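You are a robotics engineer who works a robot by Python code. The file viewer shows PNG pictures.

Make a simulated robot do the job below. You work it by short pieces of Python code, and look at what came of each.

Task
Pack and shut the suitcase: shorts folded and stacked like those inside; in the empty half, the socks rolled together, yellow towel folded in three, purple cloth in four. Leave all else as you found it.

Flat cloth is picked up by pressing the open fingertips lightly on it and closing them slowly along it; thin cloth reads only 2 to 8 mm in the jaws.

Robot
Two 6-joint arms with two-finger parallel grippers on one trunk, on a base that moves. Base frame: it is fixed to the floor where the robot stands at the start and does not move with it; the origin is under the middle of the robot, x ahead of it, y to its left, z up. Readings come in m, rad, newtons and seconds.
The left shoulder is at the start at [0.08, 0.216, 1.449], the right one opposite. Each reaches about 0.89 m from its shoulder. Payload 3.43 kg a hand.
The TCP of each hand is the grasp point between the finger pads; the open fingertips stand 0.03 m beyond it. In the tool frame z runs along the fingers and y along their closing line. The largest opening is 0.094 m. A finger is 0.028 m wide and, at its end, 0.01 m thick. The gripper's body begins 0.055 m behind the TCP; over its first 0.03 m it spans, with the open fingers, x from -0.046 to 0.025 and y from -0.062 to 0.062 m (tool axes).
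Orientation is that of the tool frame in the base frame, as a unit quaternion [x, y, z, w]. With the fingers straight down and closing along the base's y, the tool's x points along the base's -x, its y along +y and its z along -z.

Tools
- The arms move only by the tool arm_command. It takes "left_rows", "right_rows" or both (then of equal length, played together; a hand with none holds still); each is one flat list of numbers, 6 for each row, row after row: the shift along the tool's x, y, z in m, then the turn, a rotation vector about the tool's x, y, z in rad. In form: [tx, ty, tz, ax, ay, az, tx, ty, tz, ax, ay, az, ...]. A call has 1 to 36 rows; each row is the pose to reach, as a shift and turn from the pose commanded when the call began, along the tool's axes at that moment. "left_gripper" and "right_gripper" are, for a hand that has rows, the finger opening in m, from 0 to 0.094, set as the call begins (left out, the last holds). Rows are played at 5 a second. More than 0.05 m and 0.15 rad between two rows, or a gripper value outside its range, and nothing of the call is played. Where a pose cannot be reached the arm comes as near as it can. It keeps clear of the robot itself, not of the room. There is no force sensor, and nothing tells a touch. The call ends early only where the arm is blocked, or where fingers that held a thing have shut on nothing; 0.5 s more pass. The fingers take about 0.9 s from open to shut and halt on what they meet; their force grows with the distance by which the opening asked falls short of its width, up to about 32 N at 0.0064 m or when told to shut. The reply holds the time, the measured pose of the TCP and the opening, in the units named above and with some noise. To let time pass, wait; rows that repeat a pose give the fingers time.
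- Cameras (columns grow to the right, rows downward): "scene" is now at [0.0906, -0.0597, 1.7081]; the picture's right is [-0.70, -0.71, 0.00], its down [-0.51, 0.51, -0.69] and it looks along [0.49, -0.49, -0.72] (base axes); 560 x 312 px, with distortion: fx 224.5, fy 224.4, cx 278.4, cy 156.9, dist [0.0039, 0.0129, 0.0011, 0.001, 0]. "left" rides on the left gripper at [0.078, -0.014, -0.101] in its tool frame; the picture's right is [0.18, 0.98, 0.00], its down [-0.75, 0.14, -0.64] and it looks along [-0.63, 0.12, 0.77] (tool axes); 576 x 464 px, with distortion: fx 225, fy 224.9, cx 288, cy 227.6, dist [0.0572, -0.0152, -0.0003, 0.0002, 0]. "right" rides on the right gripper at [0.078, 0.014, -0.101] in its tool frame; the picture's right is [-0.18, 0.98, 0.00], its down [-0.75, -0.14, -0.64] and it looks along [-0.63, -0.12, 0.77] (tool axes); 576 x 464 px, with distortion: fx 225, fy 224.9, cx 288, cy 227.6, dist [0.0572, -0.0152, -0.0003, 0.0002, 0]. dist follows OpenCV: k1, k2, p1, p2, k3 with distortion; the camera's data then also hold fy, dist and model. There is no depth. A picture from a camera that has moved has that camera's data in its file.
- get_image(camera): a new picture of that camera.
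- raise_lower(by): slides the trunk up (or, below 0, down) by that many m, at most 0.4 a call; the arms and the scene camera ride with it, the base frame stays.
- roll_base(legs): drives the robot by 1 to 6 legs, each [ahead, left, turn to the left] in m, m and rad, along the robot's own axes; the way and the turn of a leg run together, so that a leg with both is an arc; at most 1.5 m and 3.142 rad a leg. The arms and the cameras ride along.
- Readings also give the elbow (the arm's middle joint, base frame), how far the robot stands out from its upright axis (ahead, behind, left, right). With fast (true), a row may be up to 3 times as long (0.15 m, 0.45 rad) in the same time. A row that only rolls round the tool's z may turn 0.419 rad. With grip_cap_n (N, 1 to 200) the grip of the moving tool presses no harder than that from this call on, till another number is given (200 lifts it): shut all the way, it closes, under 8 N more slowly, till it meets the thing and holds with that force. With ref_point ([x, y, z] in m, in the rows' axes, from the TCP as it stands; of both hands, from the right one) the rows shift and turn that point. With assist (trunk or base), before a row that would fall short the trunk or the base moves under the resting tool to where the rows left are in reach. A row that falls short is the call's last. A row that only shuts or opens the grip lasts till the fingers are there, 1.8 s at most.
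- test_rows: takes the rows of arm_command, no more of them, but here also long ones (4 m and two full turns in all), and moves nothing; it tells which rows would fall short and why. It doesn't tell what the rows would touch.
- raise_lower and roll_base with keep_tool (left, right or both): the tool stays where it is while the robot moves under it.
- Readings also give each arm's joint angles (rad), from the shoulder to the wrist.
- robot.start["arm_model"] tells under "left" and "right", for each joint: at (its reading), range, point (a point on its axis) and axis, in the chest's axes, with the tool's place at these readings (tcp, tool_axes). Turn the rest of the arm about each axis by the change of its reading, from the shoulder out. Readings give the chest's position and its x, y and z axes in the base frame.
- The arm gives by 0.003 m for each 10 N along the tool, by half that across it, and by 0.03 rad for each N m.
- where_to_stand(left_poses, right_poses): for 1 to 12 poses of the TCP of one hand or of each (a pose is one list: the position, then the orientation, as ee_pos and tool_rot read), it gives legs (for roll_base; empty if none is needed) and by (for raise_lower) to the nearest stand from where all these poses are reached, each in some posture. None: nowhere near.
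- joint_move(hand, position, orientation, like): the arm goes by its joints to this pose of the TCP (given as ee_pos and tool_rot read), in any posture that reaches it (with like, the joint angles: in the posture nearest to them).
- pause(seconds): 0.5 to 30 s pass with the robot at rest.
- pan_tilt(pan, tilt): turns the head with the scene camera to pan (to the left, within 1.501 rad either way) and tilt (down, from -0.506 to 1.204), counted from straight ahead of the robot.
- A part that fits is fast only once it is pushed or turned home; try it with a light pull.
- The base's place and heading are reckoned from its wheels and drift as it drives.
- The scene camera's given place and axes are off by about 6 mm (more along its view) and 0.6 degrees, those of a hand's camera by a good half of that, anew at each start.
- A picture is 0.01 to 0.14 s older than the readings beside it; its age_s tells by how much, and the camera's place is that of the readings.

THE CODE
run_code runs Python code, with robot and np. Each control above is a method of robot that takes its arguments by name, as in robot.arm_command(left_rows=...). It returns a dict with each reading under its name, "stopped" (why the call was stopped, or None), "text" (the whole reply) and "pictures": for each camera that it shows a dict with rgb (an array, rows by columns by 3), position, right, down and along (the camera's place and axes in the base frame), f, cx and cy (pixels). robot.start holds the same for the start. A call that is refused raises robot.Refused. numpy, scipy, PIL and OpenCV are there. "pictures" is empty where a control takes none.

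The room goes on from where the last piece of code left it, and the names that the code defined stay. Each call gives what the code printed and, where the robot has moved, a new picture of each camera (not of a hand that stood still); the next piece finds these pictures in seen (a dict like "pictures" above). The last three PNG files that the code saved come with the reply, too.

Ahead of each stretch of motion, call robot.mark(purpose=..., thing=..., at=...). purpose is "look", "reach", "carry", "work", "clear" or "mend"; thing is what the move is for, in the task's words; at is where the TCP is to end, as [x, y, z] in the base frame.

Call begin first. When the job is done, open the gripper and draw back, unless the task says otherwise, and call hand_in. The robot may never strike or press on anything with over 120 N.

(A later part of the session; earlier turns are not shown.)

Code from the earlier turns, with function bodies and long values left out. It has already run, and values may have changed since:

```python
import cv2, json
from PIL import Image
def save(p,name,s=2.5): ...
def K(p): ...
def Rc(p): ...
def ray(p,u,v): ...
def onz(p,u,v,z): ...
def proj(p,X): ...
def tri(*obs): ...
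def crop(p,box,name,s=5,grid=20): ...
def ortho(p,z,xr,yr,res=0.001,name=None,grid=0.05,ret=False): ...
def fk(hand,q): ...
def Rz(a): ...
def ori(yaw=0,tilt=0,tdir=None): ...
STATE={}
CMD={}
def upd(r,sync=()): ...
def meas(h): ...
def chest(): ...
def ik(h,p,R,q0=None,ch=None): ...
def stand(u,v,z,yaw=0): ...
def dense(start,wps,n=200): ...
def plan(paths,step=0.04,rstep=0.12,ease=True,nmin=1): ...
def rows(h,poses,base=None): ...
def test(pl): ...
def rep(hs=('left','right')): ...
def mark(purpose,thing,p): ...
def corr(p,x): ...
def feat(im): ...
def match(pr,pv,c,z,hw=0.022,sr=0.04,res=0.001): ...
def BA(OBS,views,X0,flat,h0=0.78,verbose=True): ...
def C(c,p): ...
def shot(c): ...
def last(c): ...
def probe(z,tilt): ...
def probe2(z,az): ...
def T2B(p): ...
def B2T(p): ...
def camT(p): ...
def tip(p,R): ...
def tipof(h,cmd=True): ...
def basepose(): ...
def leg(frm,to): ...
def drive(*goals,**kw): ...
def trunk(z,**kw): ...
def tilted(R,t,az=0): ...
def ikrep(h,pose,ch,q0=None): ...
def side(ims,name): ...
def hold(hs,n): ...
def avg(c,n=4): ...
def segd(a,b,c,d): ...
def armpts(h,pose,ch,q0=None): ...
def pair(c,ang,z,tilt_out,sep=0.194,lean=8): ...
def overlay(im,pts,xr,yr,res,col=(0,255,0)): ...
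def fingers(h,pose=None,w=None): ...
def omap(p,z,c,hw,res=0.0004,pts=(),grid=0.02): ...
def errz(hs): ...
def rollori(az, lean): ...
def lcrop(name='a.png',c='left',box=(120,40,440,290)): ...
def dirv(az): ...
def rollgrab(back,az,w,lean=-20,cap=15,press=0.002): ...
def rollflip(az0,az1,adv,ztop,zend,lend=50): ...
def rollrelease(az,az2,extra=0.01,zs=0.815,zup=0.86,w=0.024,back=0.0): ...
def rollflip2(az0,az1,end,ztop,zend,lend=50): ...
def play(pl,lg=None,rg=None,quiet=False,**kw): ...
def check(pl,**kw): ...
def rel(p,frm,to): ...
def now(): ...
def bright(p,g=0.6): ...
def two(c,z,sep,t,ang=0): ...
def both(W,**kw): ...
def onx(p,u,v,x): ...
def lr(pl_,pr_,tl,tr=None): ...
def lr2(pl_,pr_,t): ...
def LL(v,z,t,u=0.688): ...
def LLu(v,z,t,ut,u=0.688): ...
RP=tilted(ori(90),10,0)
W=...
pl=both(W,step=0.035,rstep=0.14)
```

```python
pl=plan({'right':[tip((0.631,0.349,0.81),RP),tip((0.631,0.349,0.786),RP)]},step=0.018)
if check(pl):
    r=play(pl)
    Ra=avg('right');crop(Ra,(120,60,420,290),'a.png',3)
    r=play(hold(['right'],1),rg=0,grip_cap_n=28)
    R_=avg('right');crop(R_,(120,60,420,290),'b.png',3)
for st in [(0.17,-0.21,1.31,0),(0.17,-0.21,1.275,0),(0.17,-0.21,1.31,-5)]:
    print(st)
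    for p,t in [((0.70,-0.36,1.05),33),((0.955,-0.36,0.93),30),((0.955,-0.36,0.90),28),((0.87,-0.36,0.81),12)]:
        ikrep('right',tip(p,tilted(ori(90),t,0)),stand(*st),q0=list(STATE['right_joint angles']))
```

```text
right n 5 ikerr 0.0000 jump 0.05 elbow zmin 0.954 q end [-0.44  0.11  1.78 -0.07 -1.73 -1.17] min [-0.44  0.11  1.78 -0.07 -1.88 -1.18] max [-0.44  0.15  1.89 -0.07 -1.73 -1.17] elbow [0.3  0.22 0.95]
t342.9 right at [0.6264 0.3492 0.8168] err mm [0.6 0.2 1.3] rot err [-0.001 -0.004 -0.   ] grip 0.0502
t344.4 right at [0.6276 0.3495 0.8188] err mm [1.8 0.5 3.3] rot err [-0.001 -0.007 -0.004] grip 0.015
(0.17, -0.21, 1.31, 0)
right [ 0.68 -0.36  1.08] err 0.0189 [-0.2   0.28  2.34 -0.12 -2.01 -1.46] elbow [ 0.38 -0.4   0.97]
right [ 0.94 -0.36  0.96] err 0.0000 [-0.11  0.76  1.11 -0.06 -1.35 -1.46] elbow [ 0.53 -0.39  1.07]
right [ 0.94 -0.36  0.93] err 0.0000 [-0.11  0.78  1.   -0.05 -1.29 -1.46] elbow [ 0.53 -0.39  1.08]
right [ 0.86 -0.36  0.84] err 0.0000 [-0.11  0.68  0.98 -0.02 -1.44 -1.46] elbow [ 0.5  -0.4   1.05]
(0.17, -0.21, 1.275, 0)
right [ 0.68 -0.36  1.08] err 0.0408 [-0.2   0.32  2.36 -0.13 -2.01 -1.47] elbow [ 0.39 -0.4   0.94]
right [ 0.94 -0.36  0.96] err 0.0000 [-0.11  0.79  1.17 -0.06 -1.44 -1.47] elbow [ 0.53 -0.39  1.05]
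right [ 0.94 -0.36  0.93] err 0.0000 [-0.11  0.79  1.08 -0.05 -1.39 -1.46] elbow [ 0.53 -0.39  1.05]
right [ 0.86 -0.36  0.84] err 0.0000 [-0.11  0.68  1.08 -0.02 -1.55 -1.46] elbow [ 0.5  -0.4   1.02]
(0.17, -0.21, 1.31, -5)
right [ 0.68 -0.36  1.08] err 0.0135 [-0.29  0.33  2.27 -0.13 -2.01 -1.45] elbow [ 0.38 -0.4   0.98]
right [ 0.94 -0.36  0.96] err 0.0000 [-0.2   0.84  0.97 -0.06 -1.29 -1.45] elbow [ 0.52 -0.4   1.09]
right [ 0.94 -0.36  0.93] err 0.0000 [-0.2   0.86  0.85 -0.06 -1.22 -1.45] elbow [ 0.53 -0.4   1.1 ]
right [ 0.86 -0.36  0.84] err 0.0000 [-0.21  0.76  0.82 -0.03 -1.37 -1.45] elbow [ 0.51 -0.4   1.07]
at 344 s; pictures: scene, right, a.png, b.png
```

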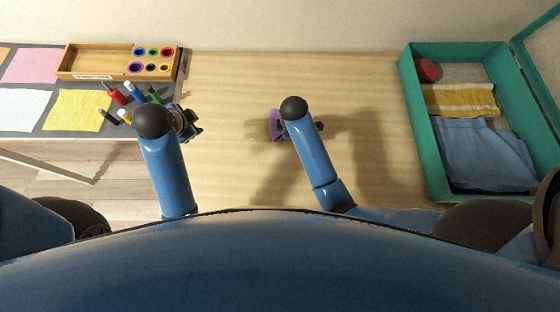

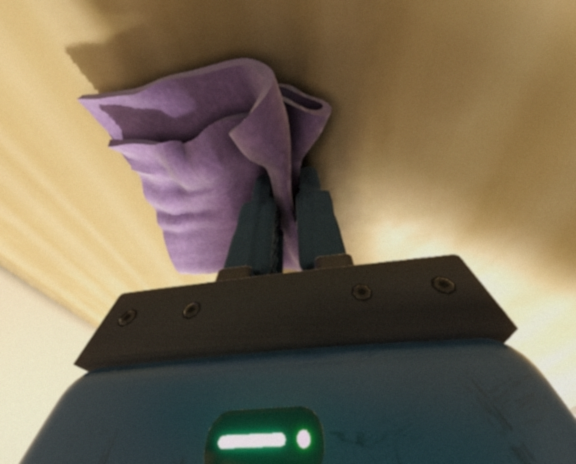

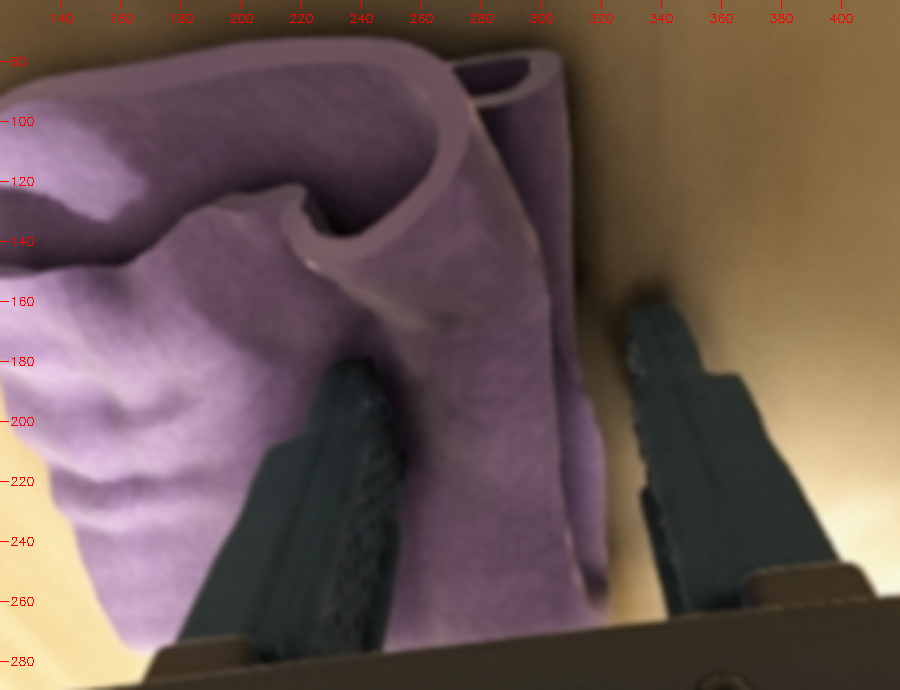

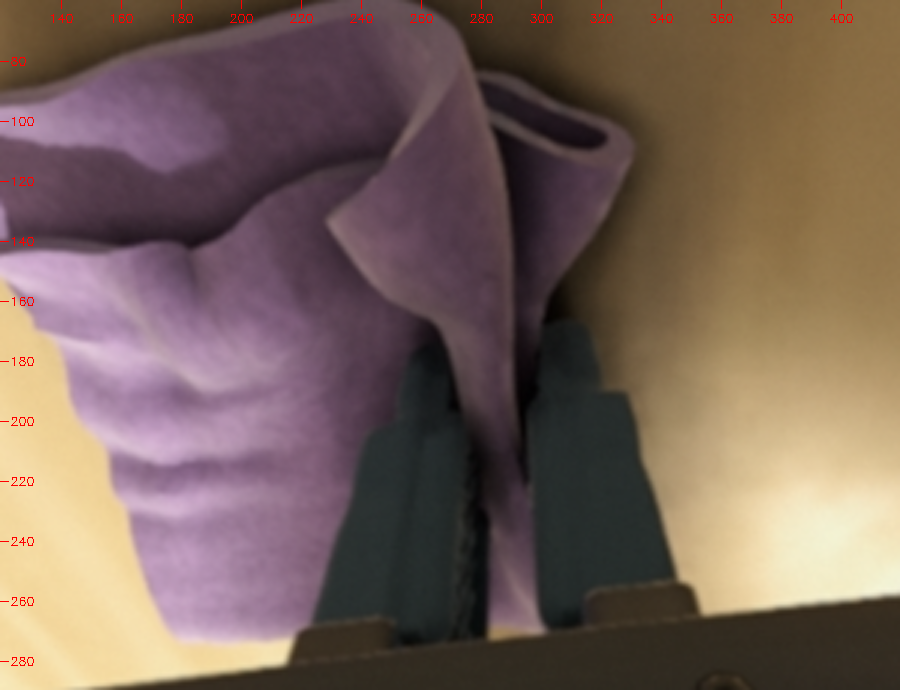

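```python
W=[tip((0.64,0.347,0.83),tilted(ori(90),12,0)),tip((0.69,0.32,0.92),tilted(ori(90),20,0)),tip((0.75,0.285,0.995),tilted(ori(90),28,0)),tip((0.82,0.25,1.035),tilted(ori(90),32,0))]
pl=plan({'right':W},step=0.035)
if check(pl):
    mark('carry','purple cloth',(0.80,0.25,1.06))
    r=play(pl)
    R_=avg('right');S=avg('scene')
    crop(R_,(150,30,450,290),'a.png',3)
    crop(S,(260,10,420,140),'b.png',6)
```

```text
right n 11 ikerr 0.0000 jump 0.07 elbow zmin 0.955 q end [-0.14  0.56  1.84 -0.07 -1.85 -1.48] min [-0.43  0.12  1.82 -0.12 -1.94 -1.48] max [-0.14  0.56  2.01 -0.07 -1.77 -1.17] elbow [0.46 0.22 1.02]
t347.1 right at [0.8042 0.2497 1.0601] err mm [ 0.1 -0.3 -0.3] rot err [0.    0.002 0.003] grip 0.0104
at 348 s; pictures: scene, right, a.png, b.png
```

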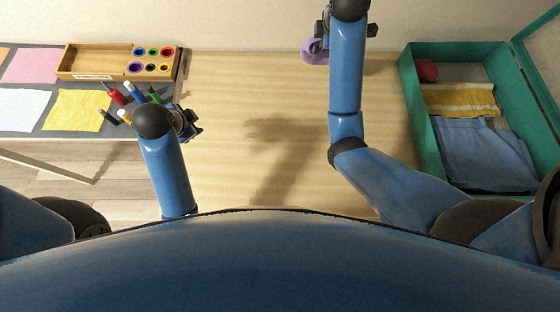

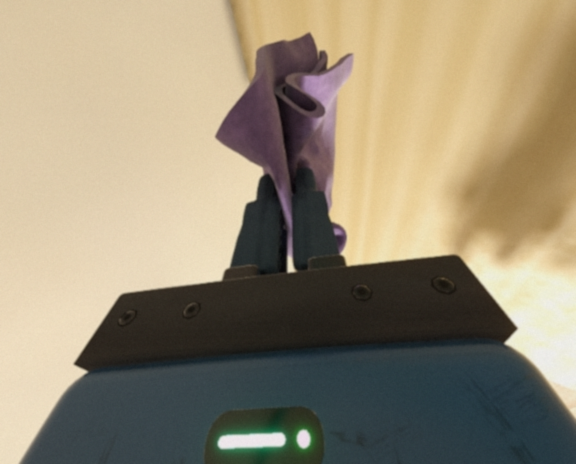

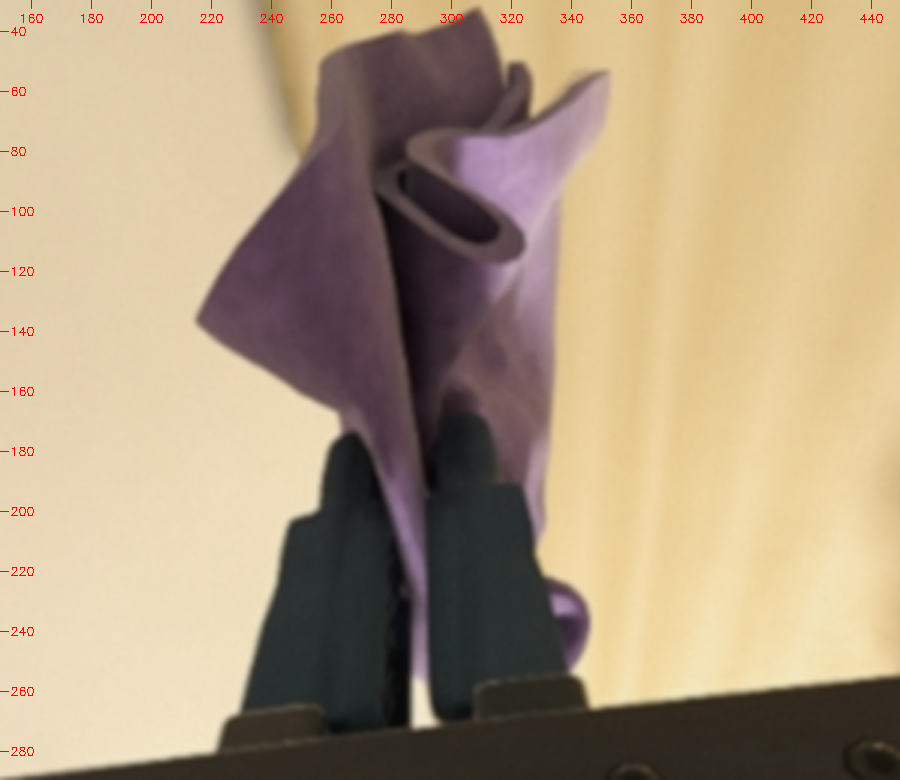

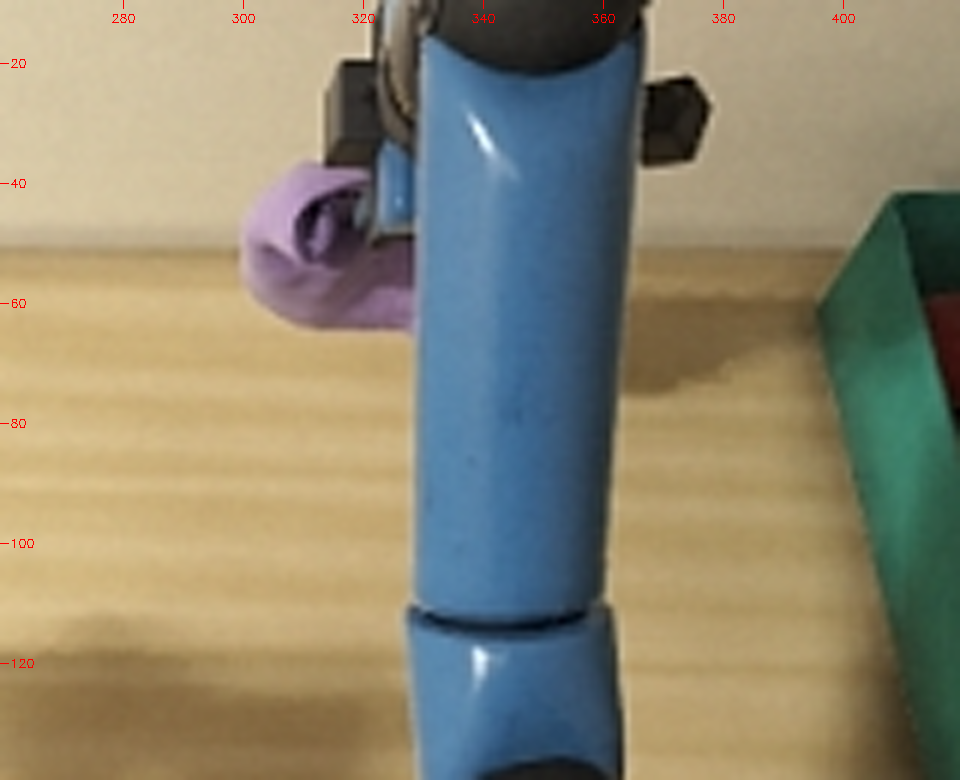

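```python
mark('carry','purple cloth',(0.82,-0.36,1.06))
r=drive((0.165,-0.215,0))
print(tipof('left'),tipof('right'),STATE['right_grip_width'])
R_=avg('right');S=avg('scene');L=avg('left')
side([L['rgb'],R_['rgb']],'a.png')
crop(S,(220,0,520,220),'b.png',4)
side([ortho(R_,0.885,(0.6,1.05),(-0.6,-0.1),res=0.001),ortho(S,0.885,(0.6,1.05),(-0.6,0),res=0.001)],'c.png')
```

```text
base [ 0.17  -0.206] 0.0 stopped None
[0.6057 0.0426 0.9289] [ 0.8321 -0.3531  1.0348] 0.0104
at 352 s; pictures: scene, right, left, a.png, b.png, c.png
```

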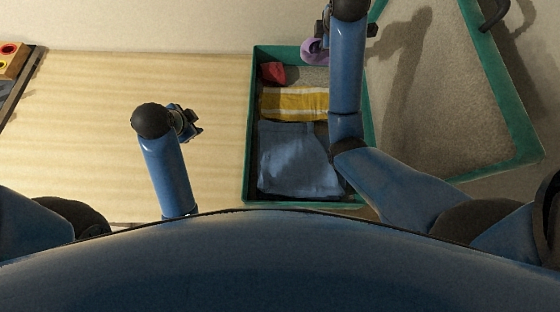

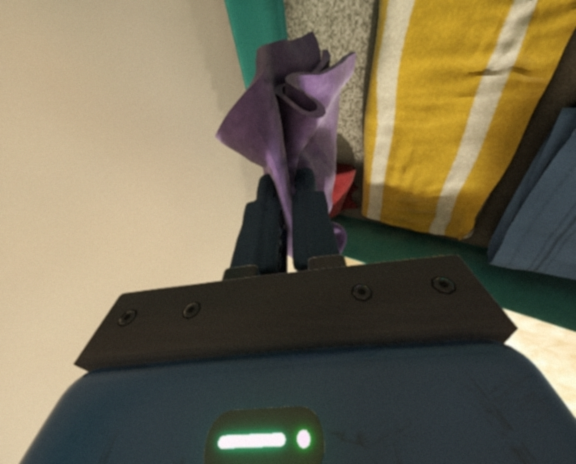

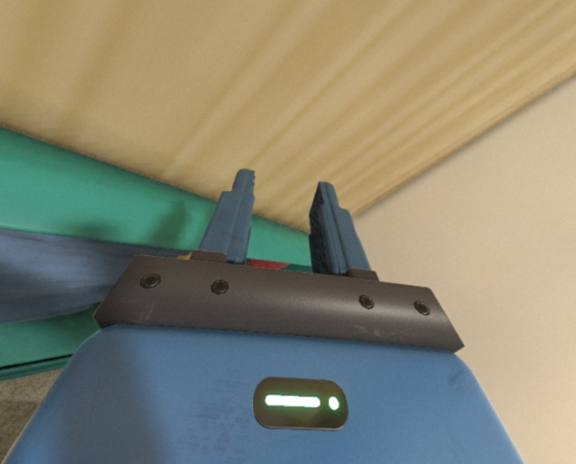

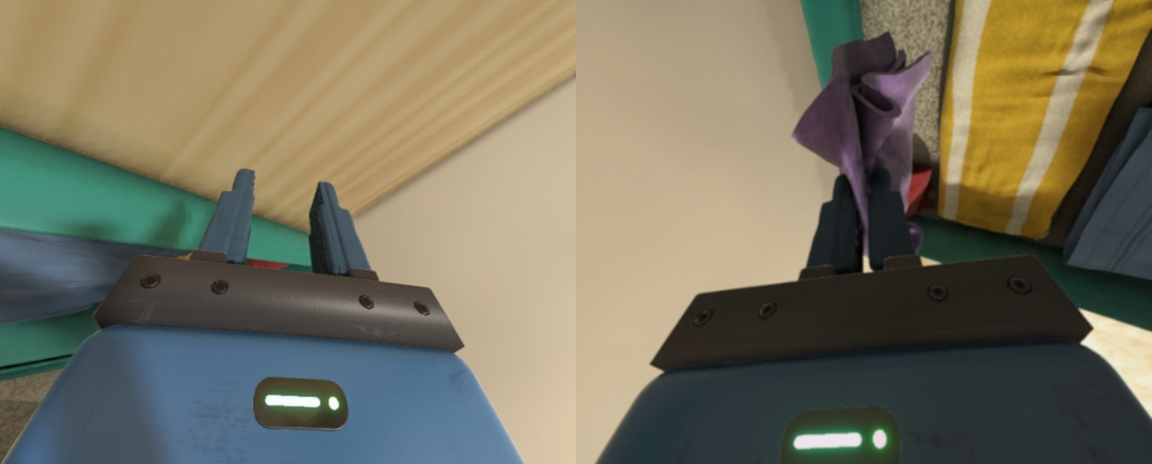

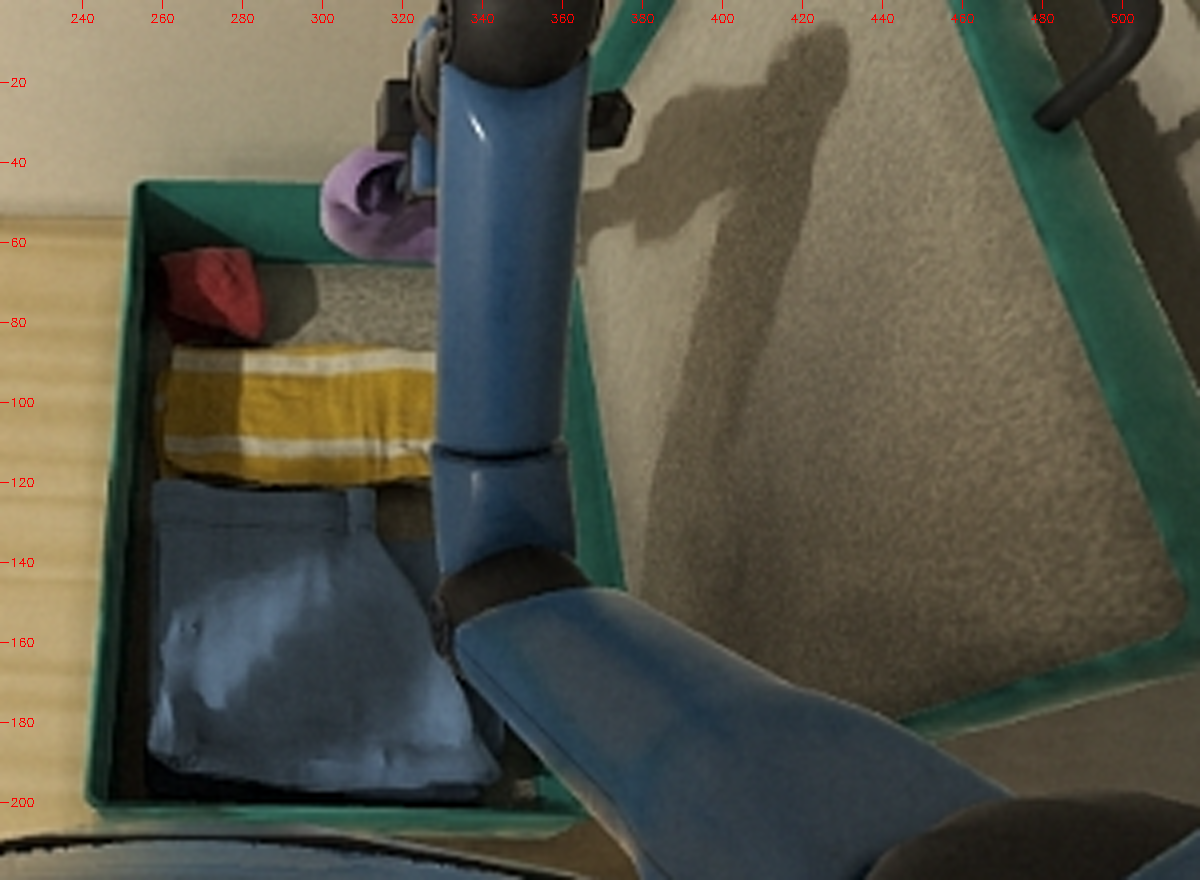

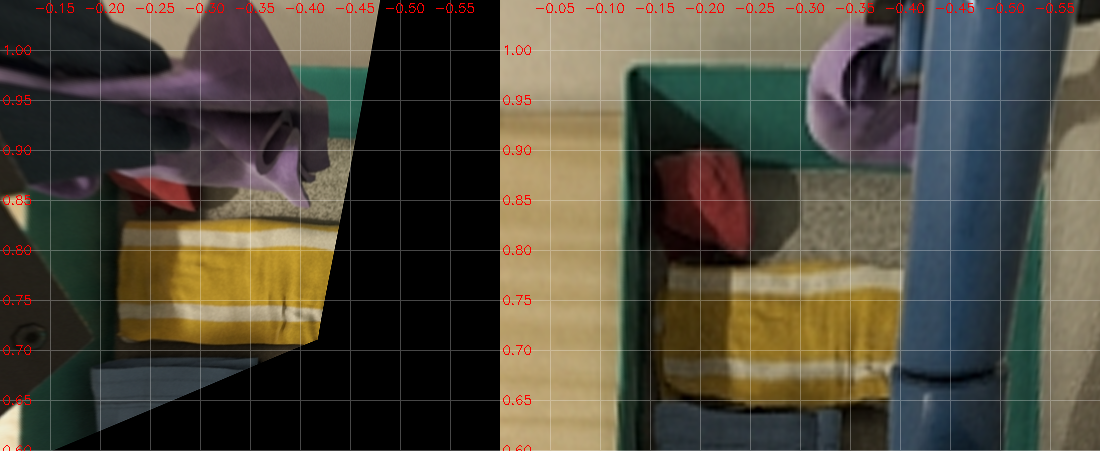

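```python
def RR(u,z,t,v=-0.368): return tip((u,v,z),tilted(ori(90),t,0))
pl=plan({'right':[RR(0.838,0.97,29,-0.364),RR(0.838,0.918,26)]},step=0.025)
if check(pl):
    mark('carry','purple cloth',(0.745,-0.368,0.853))
    r=play(pl)
    R_=avg('right');S=avg('scene')
    crop(R_,(150,10,470,290),'a.png',3)
    crop(S,(250,30,390,140),'b.png',6)
    side([omap(R_,0.808,(0.82,-0.36),0.13,res=0.0004,pts=fingers('right'))],'c.png')
```

```text
right n 6 ikerr 0.0000 jump 0.05 elbow zmin 1.004 q end [-0.11  0.47  1.62 -0.05 -1.64 -1.47] min [-0.14  0.47  1.62 -0.07 -1.83 -1.48] max [-0.11  0.55  1.82 -0.05 -1.64 -1.47] elbow [ 0.44 -0.4   1.  ]
t354.7 right at [ 0.8249 -0.3692  0.9446] err mm [ 0.1 -1.2 -0.4] rot err [0.001 0.002 0.   ] grip 0.0104
at 355 s; pictures: scene, right, a.png, b.png, c.png
```

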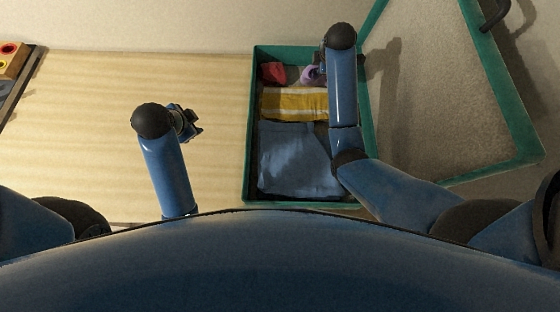

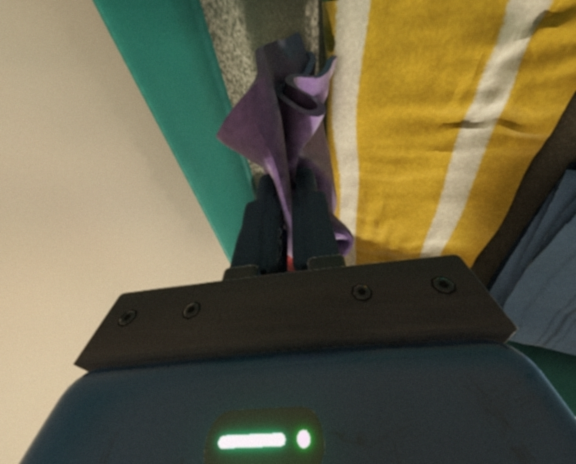

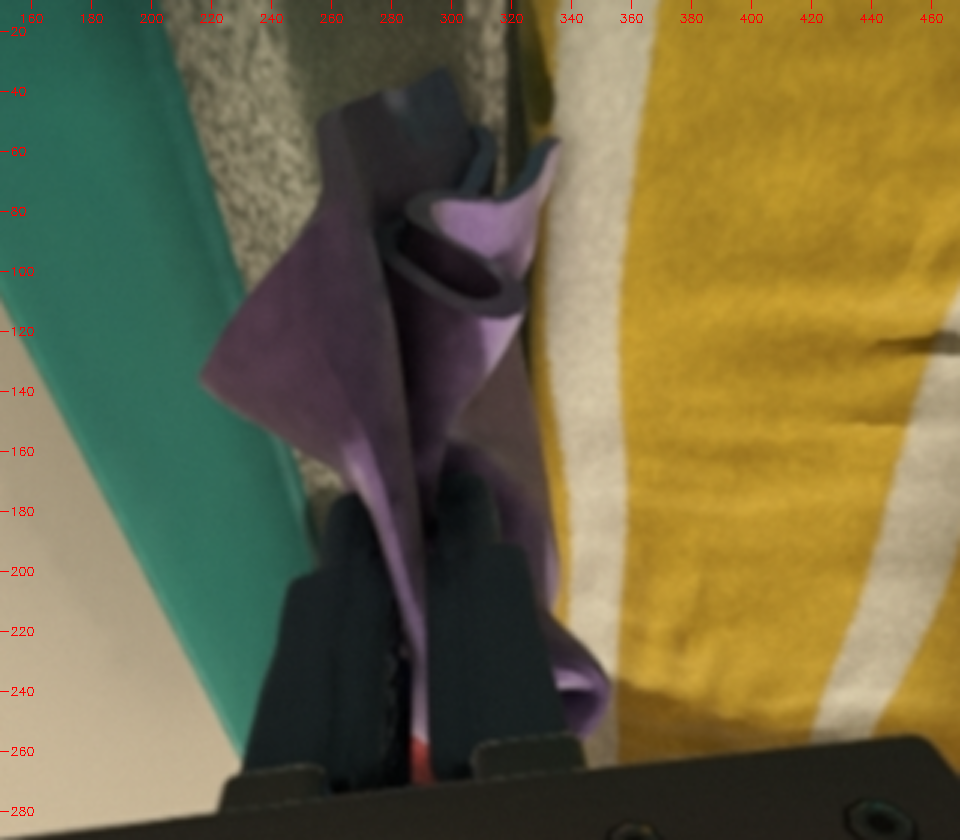

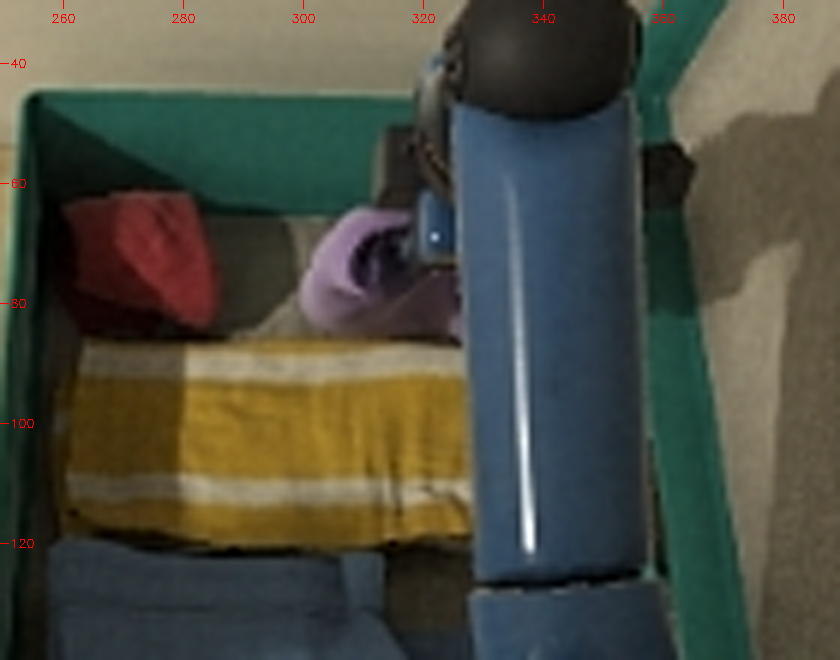

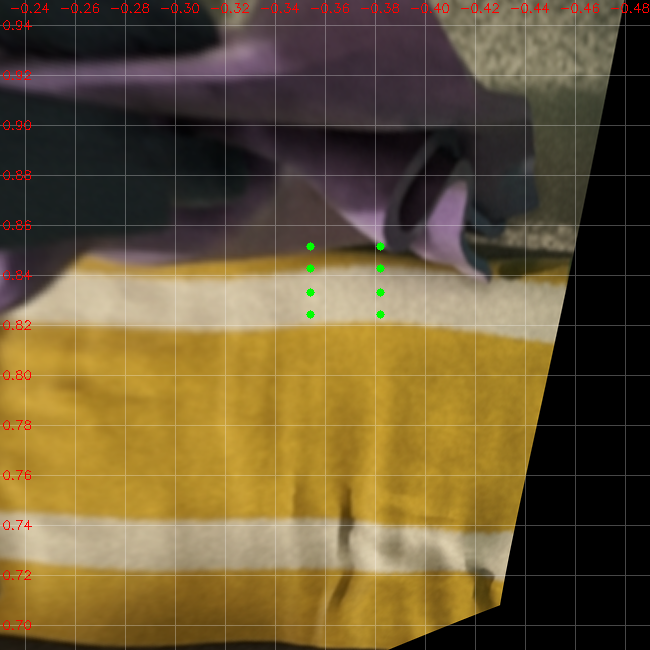

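```python
pl=plan({'right':[RR(0.81,0.916,28),RR(0.778,0.888,26),RR(0.756,0.853,21),RR(0.746,0.826,16)]},step=0.018,rstep=0.06)
if check(pl):
    r=play(pl)
    R_=avg('right');S=avg('scene')
    crop(R_,(60,10,400,290),'a.png',3)
    crop(S,(250,30,390,140),'b.png',6)
    side([omap(R_,0.818,(0.79,-0.36),0.13,res=0.0004,pts=fingers('right'))],'c.png')
```

```text
right n 9 ikerr 0.0000 jump 0.08 elbow zmin 0.969 q end [-0.13  0.26  1.69 -0.04 -1.67 -1.45] min [-0.13  0.25  1.67 -0.06 -1.67 -1.47] max [-0.12  0.44  1.8  -0.04 -1.64 -1.45] elbow [ 0.37 -0.41  0.97]
t357.1 right at [ 0.7375 -0.3689  0.8554] err mm [-0.3 -0.9  0.6] rot err [ 0.    -0.004 -0.005] grip 0.0102
at 357 s; pictures: scene, right, a.png, b.png, c.png
```

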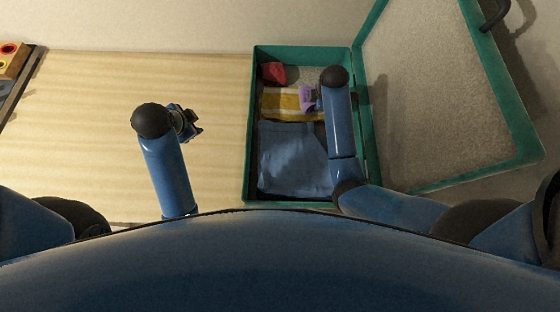

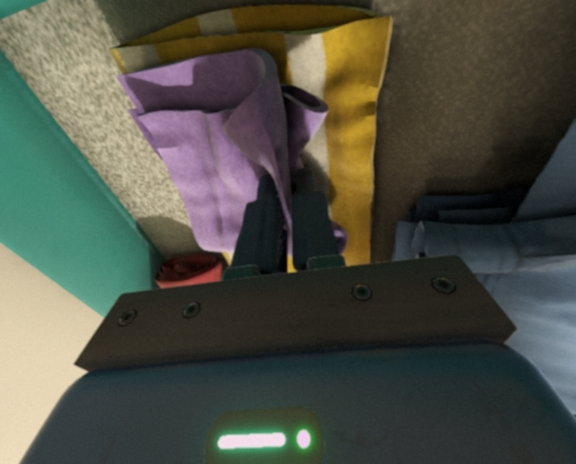

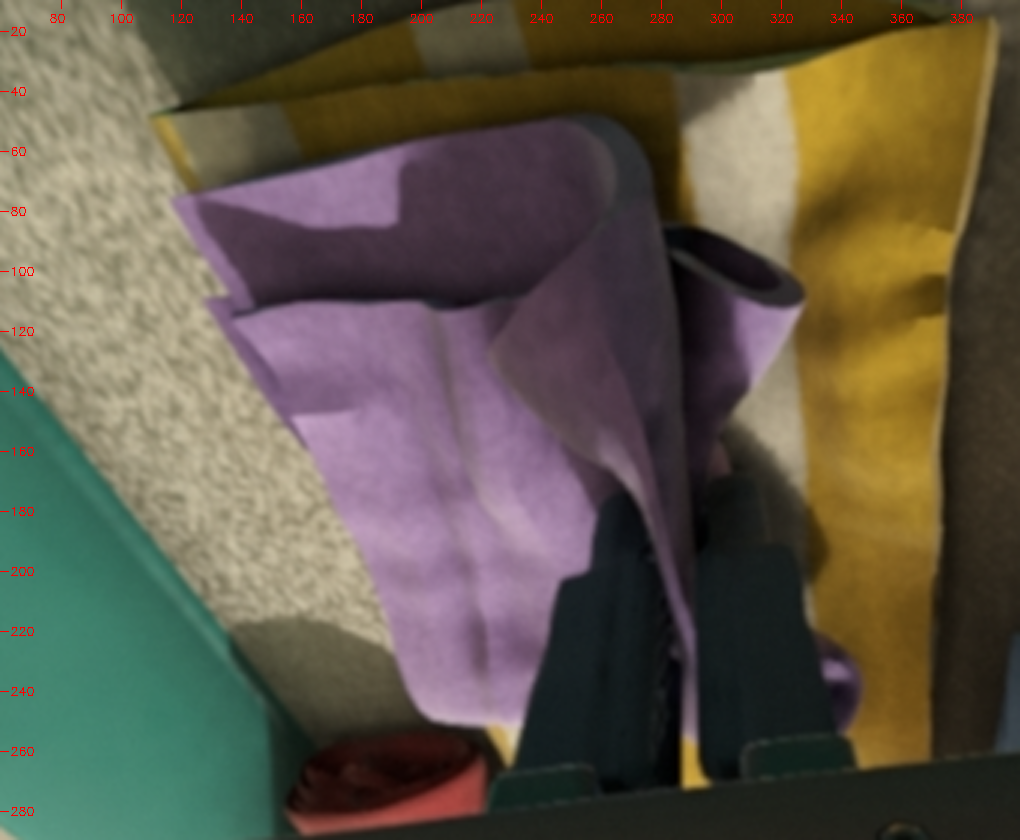

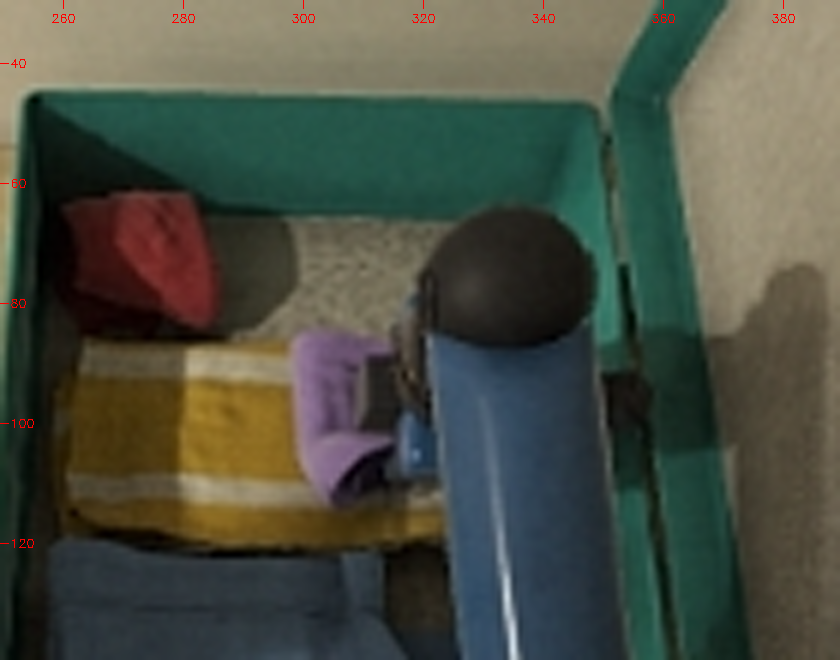

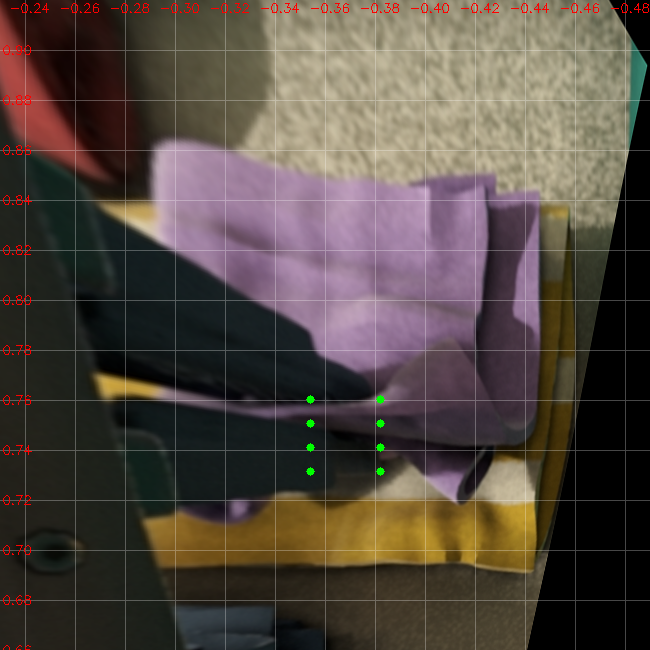

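```python
pl=plan({'right':[RR(0.735,0.828,12,-0.372),RR(0.714,0.829,7,-0.378),RR(0.712,0.855,10,-0.378),RR(0.735,0.915,20,-0.368)]},step=0.017,rstep=0.06)
pl={h:[CMD[h]]*2+pl[h] for h in pl}
if check(pl):
    mark('clear','purple cloth',(0.725,-0.368,0.943))
    r=play(pl,rg=0.036)
    R_=avg('right');S=avg('scene')
    crop(R_,(100,10,440,290),'a.png',3)
    crop(S,(250,30,390,140),'b.png',6)
    side([omap(R_,0.818,(0.79,-0.36),0.13,res=0.0004)],'c.png')
```

```text
right n 12 ikerr 0.0000 jump 0.06 elbow zmin 0.969 q end [-0.14  0.28  1.94 -0.05 -1.88 -1.46] min [-0.14  0.26  1.68 -0.05 -1.89 -1.47] max [-0.11  0.28  1.94 -0.02 -1.67 -1.45] elbow [ 0.38 -0.41  0.97]
t360.4 right at [ 0.725  -0.3686  0.9436] err mm [ 0.2 -0.6  0.4] rot err [ 0.001  0.    -0.003] grip 0.0362
at 360 s; pictures: scene, right, a.png, b.png, c.png
```

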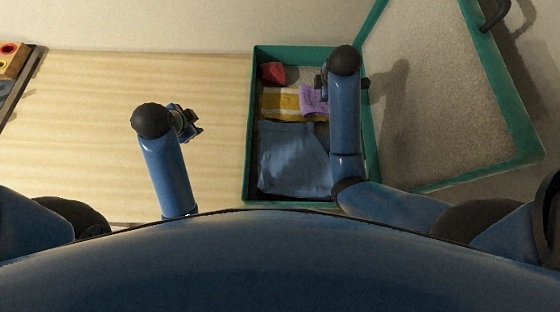

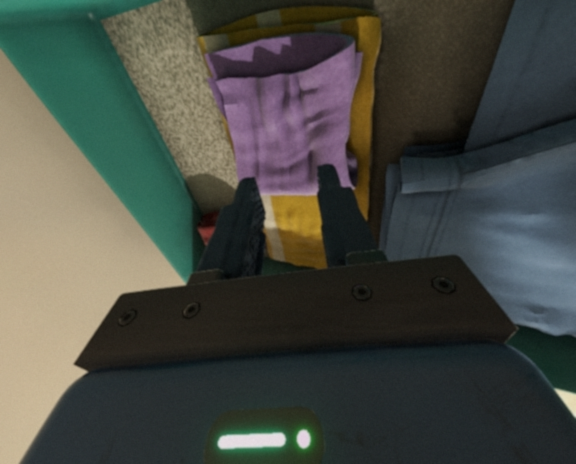

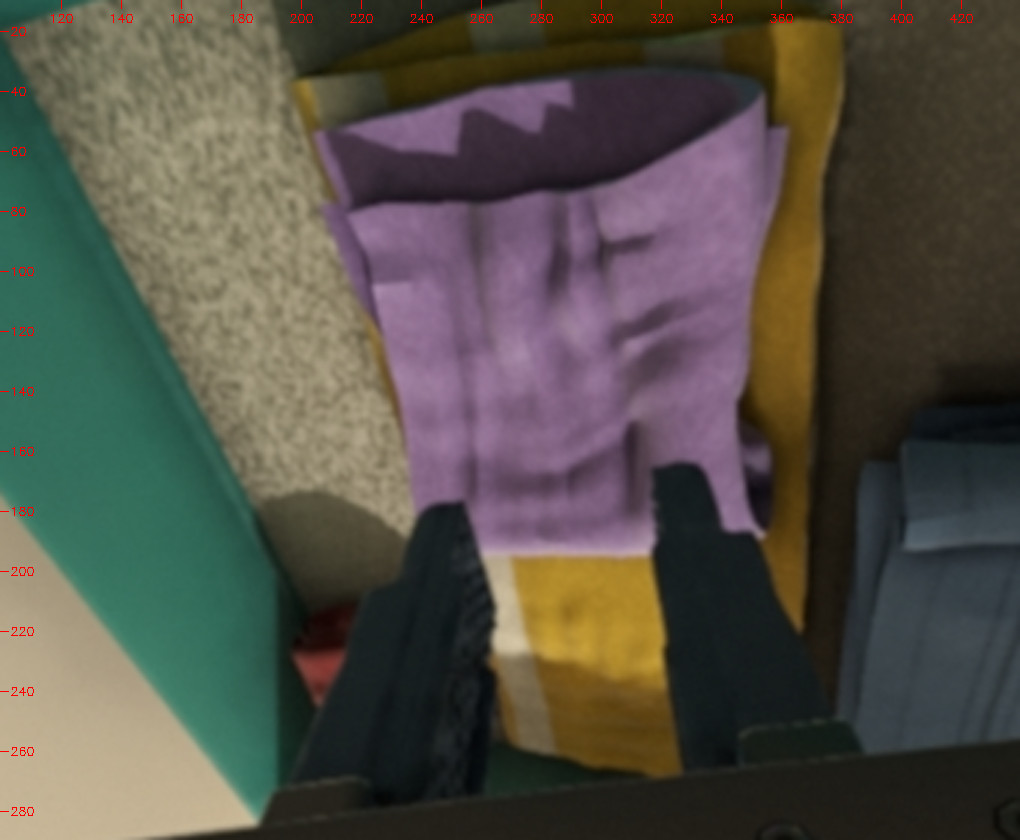

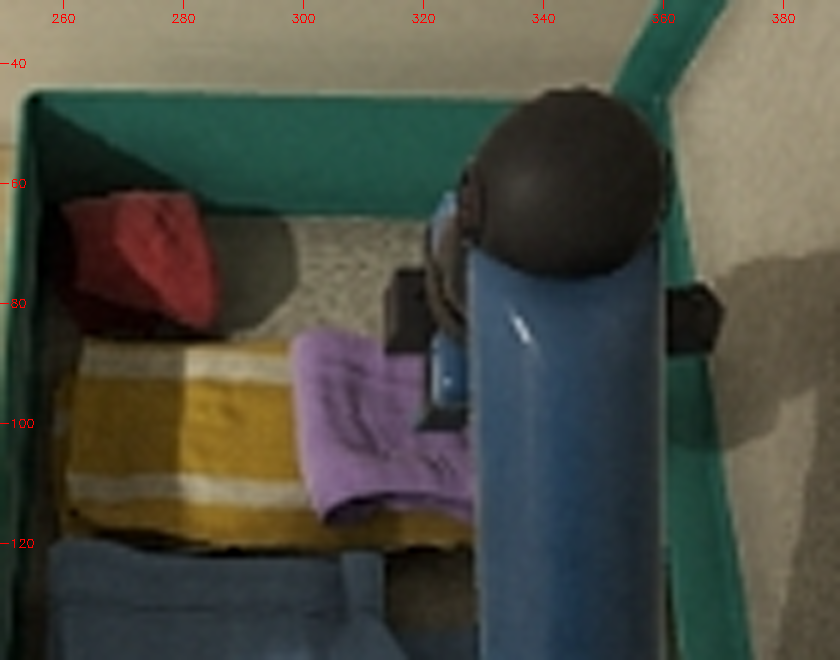

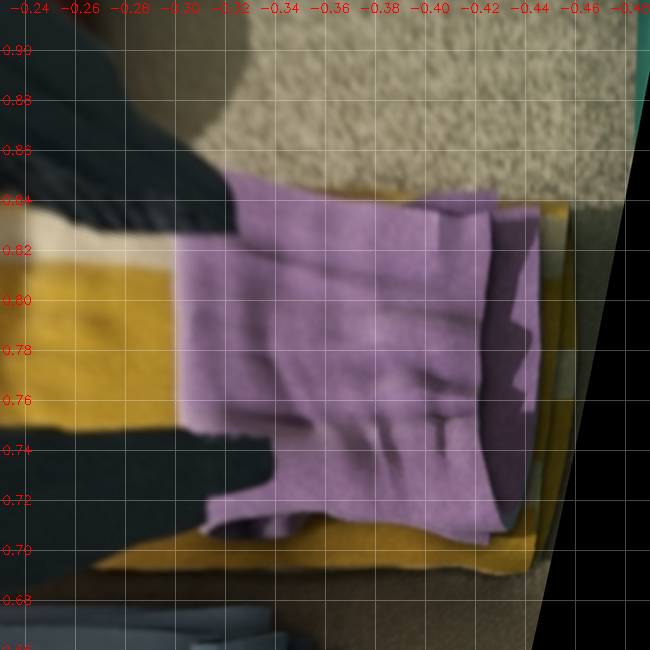

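```python
SA=avg('scene',6)
mark('reach','suitcase lid',(0.68,-0.58,1.29))
r=trunk(1.50)
r=robot.pan_tilt(pan=-0.62,tilt=0.85);upd(r,('left','right'))
SB=avg('scene',6)
Image.fromarray(cv2.resize(SB['rgb'],None,fx=2.4,fy=2.4,interpolation=cv2.INTER_CUBIC)).save('a.png')
crop(SA,(420,0,560,200),'b.png',5)
print(tipof('left'),tipof('right'))
```

```text
chest z 1.4999 stopped None
[0.6057 0.0406 1.1194] [ 0.7353 -0.3692  1.1052]
at 365 s; pictures: scene, right, left, a.png, b.png
```

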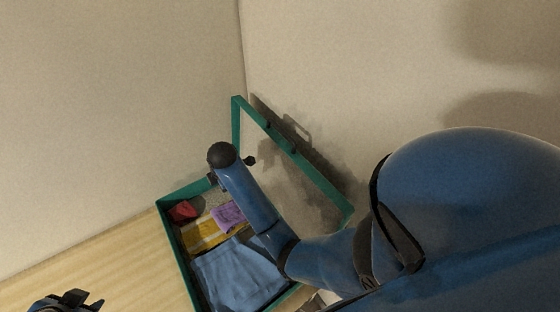

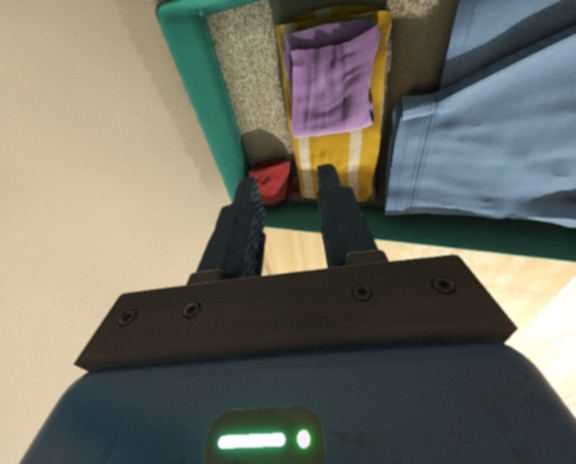

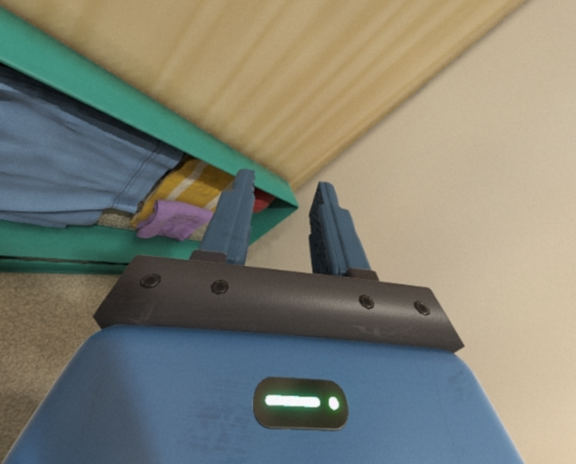

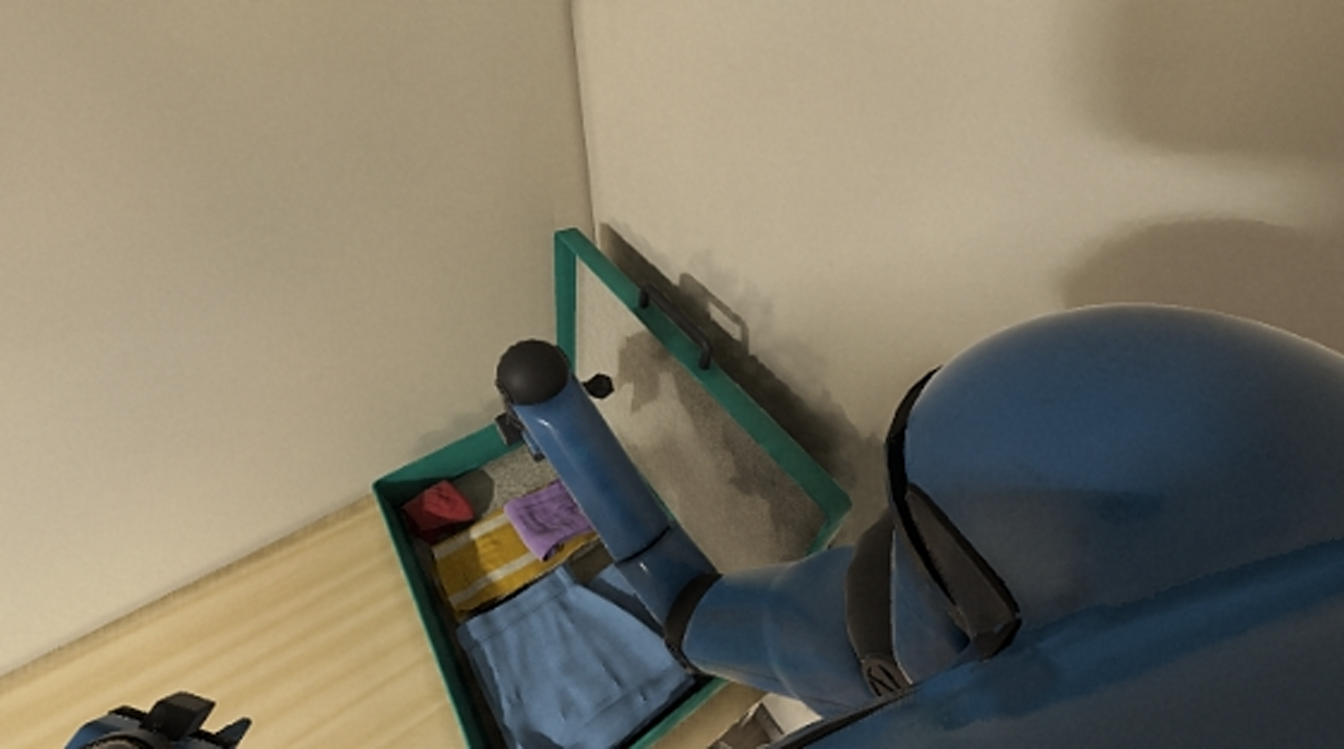

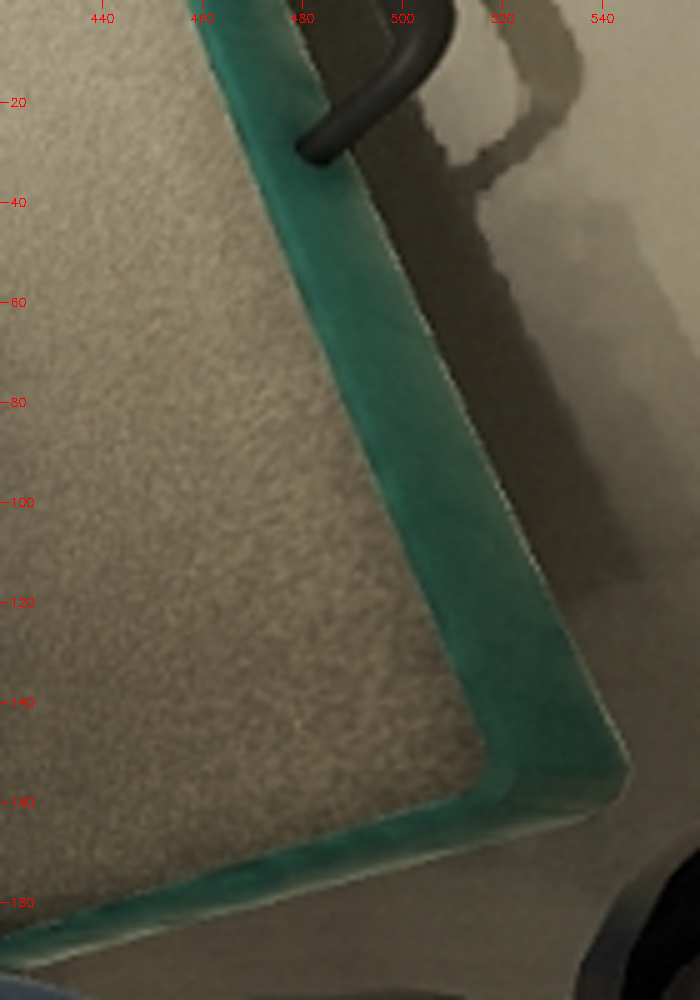

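```python
crop(SB,(220,85,370,240),'a.png',7,10)
crop(SB,(255,108,310,162),'b.png',16,5)
L=avg('left');R_=avg('right');LB,RB_=L,R_
Image.fromarray(cv2.resize(L['rgb'][80:340,0:330],None,fx=3.5,fy=3.5,interpolation=cv2.INTER_CUBIC)).save('c.png')
```

```text
at 365 s; pictures: a.png, b.png, c.png
```

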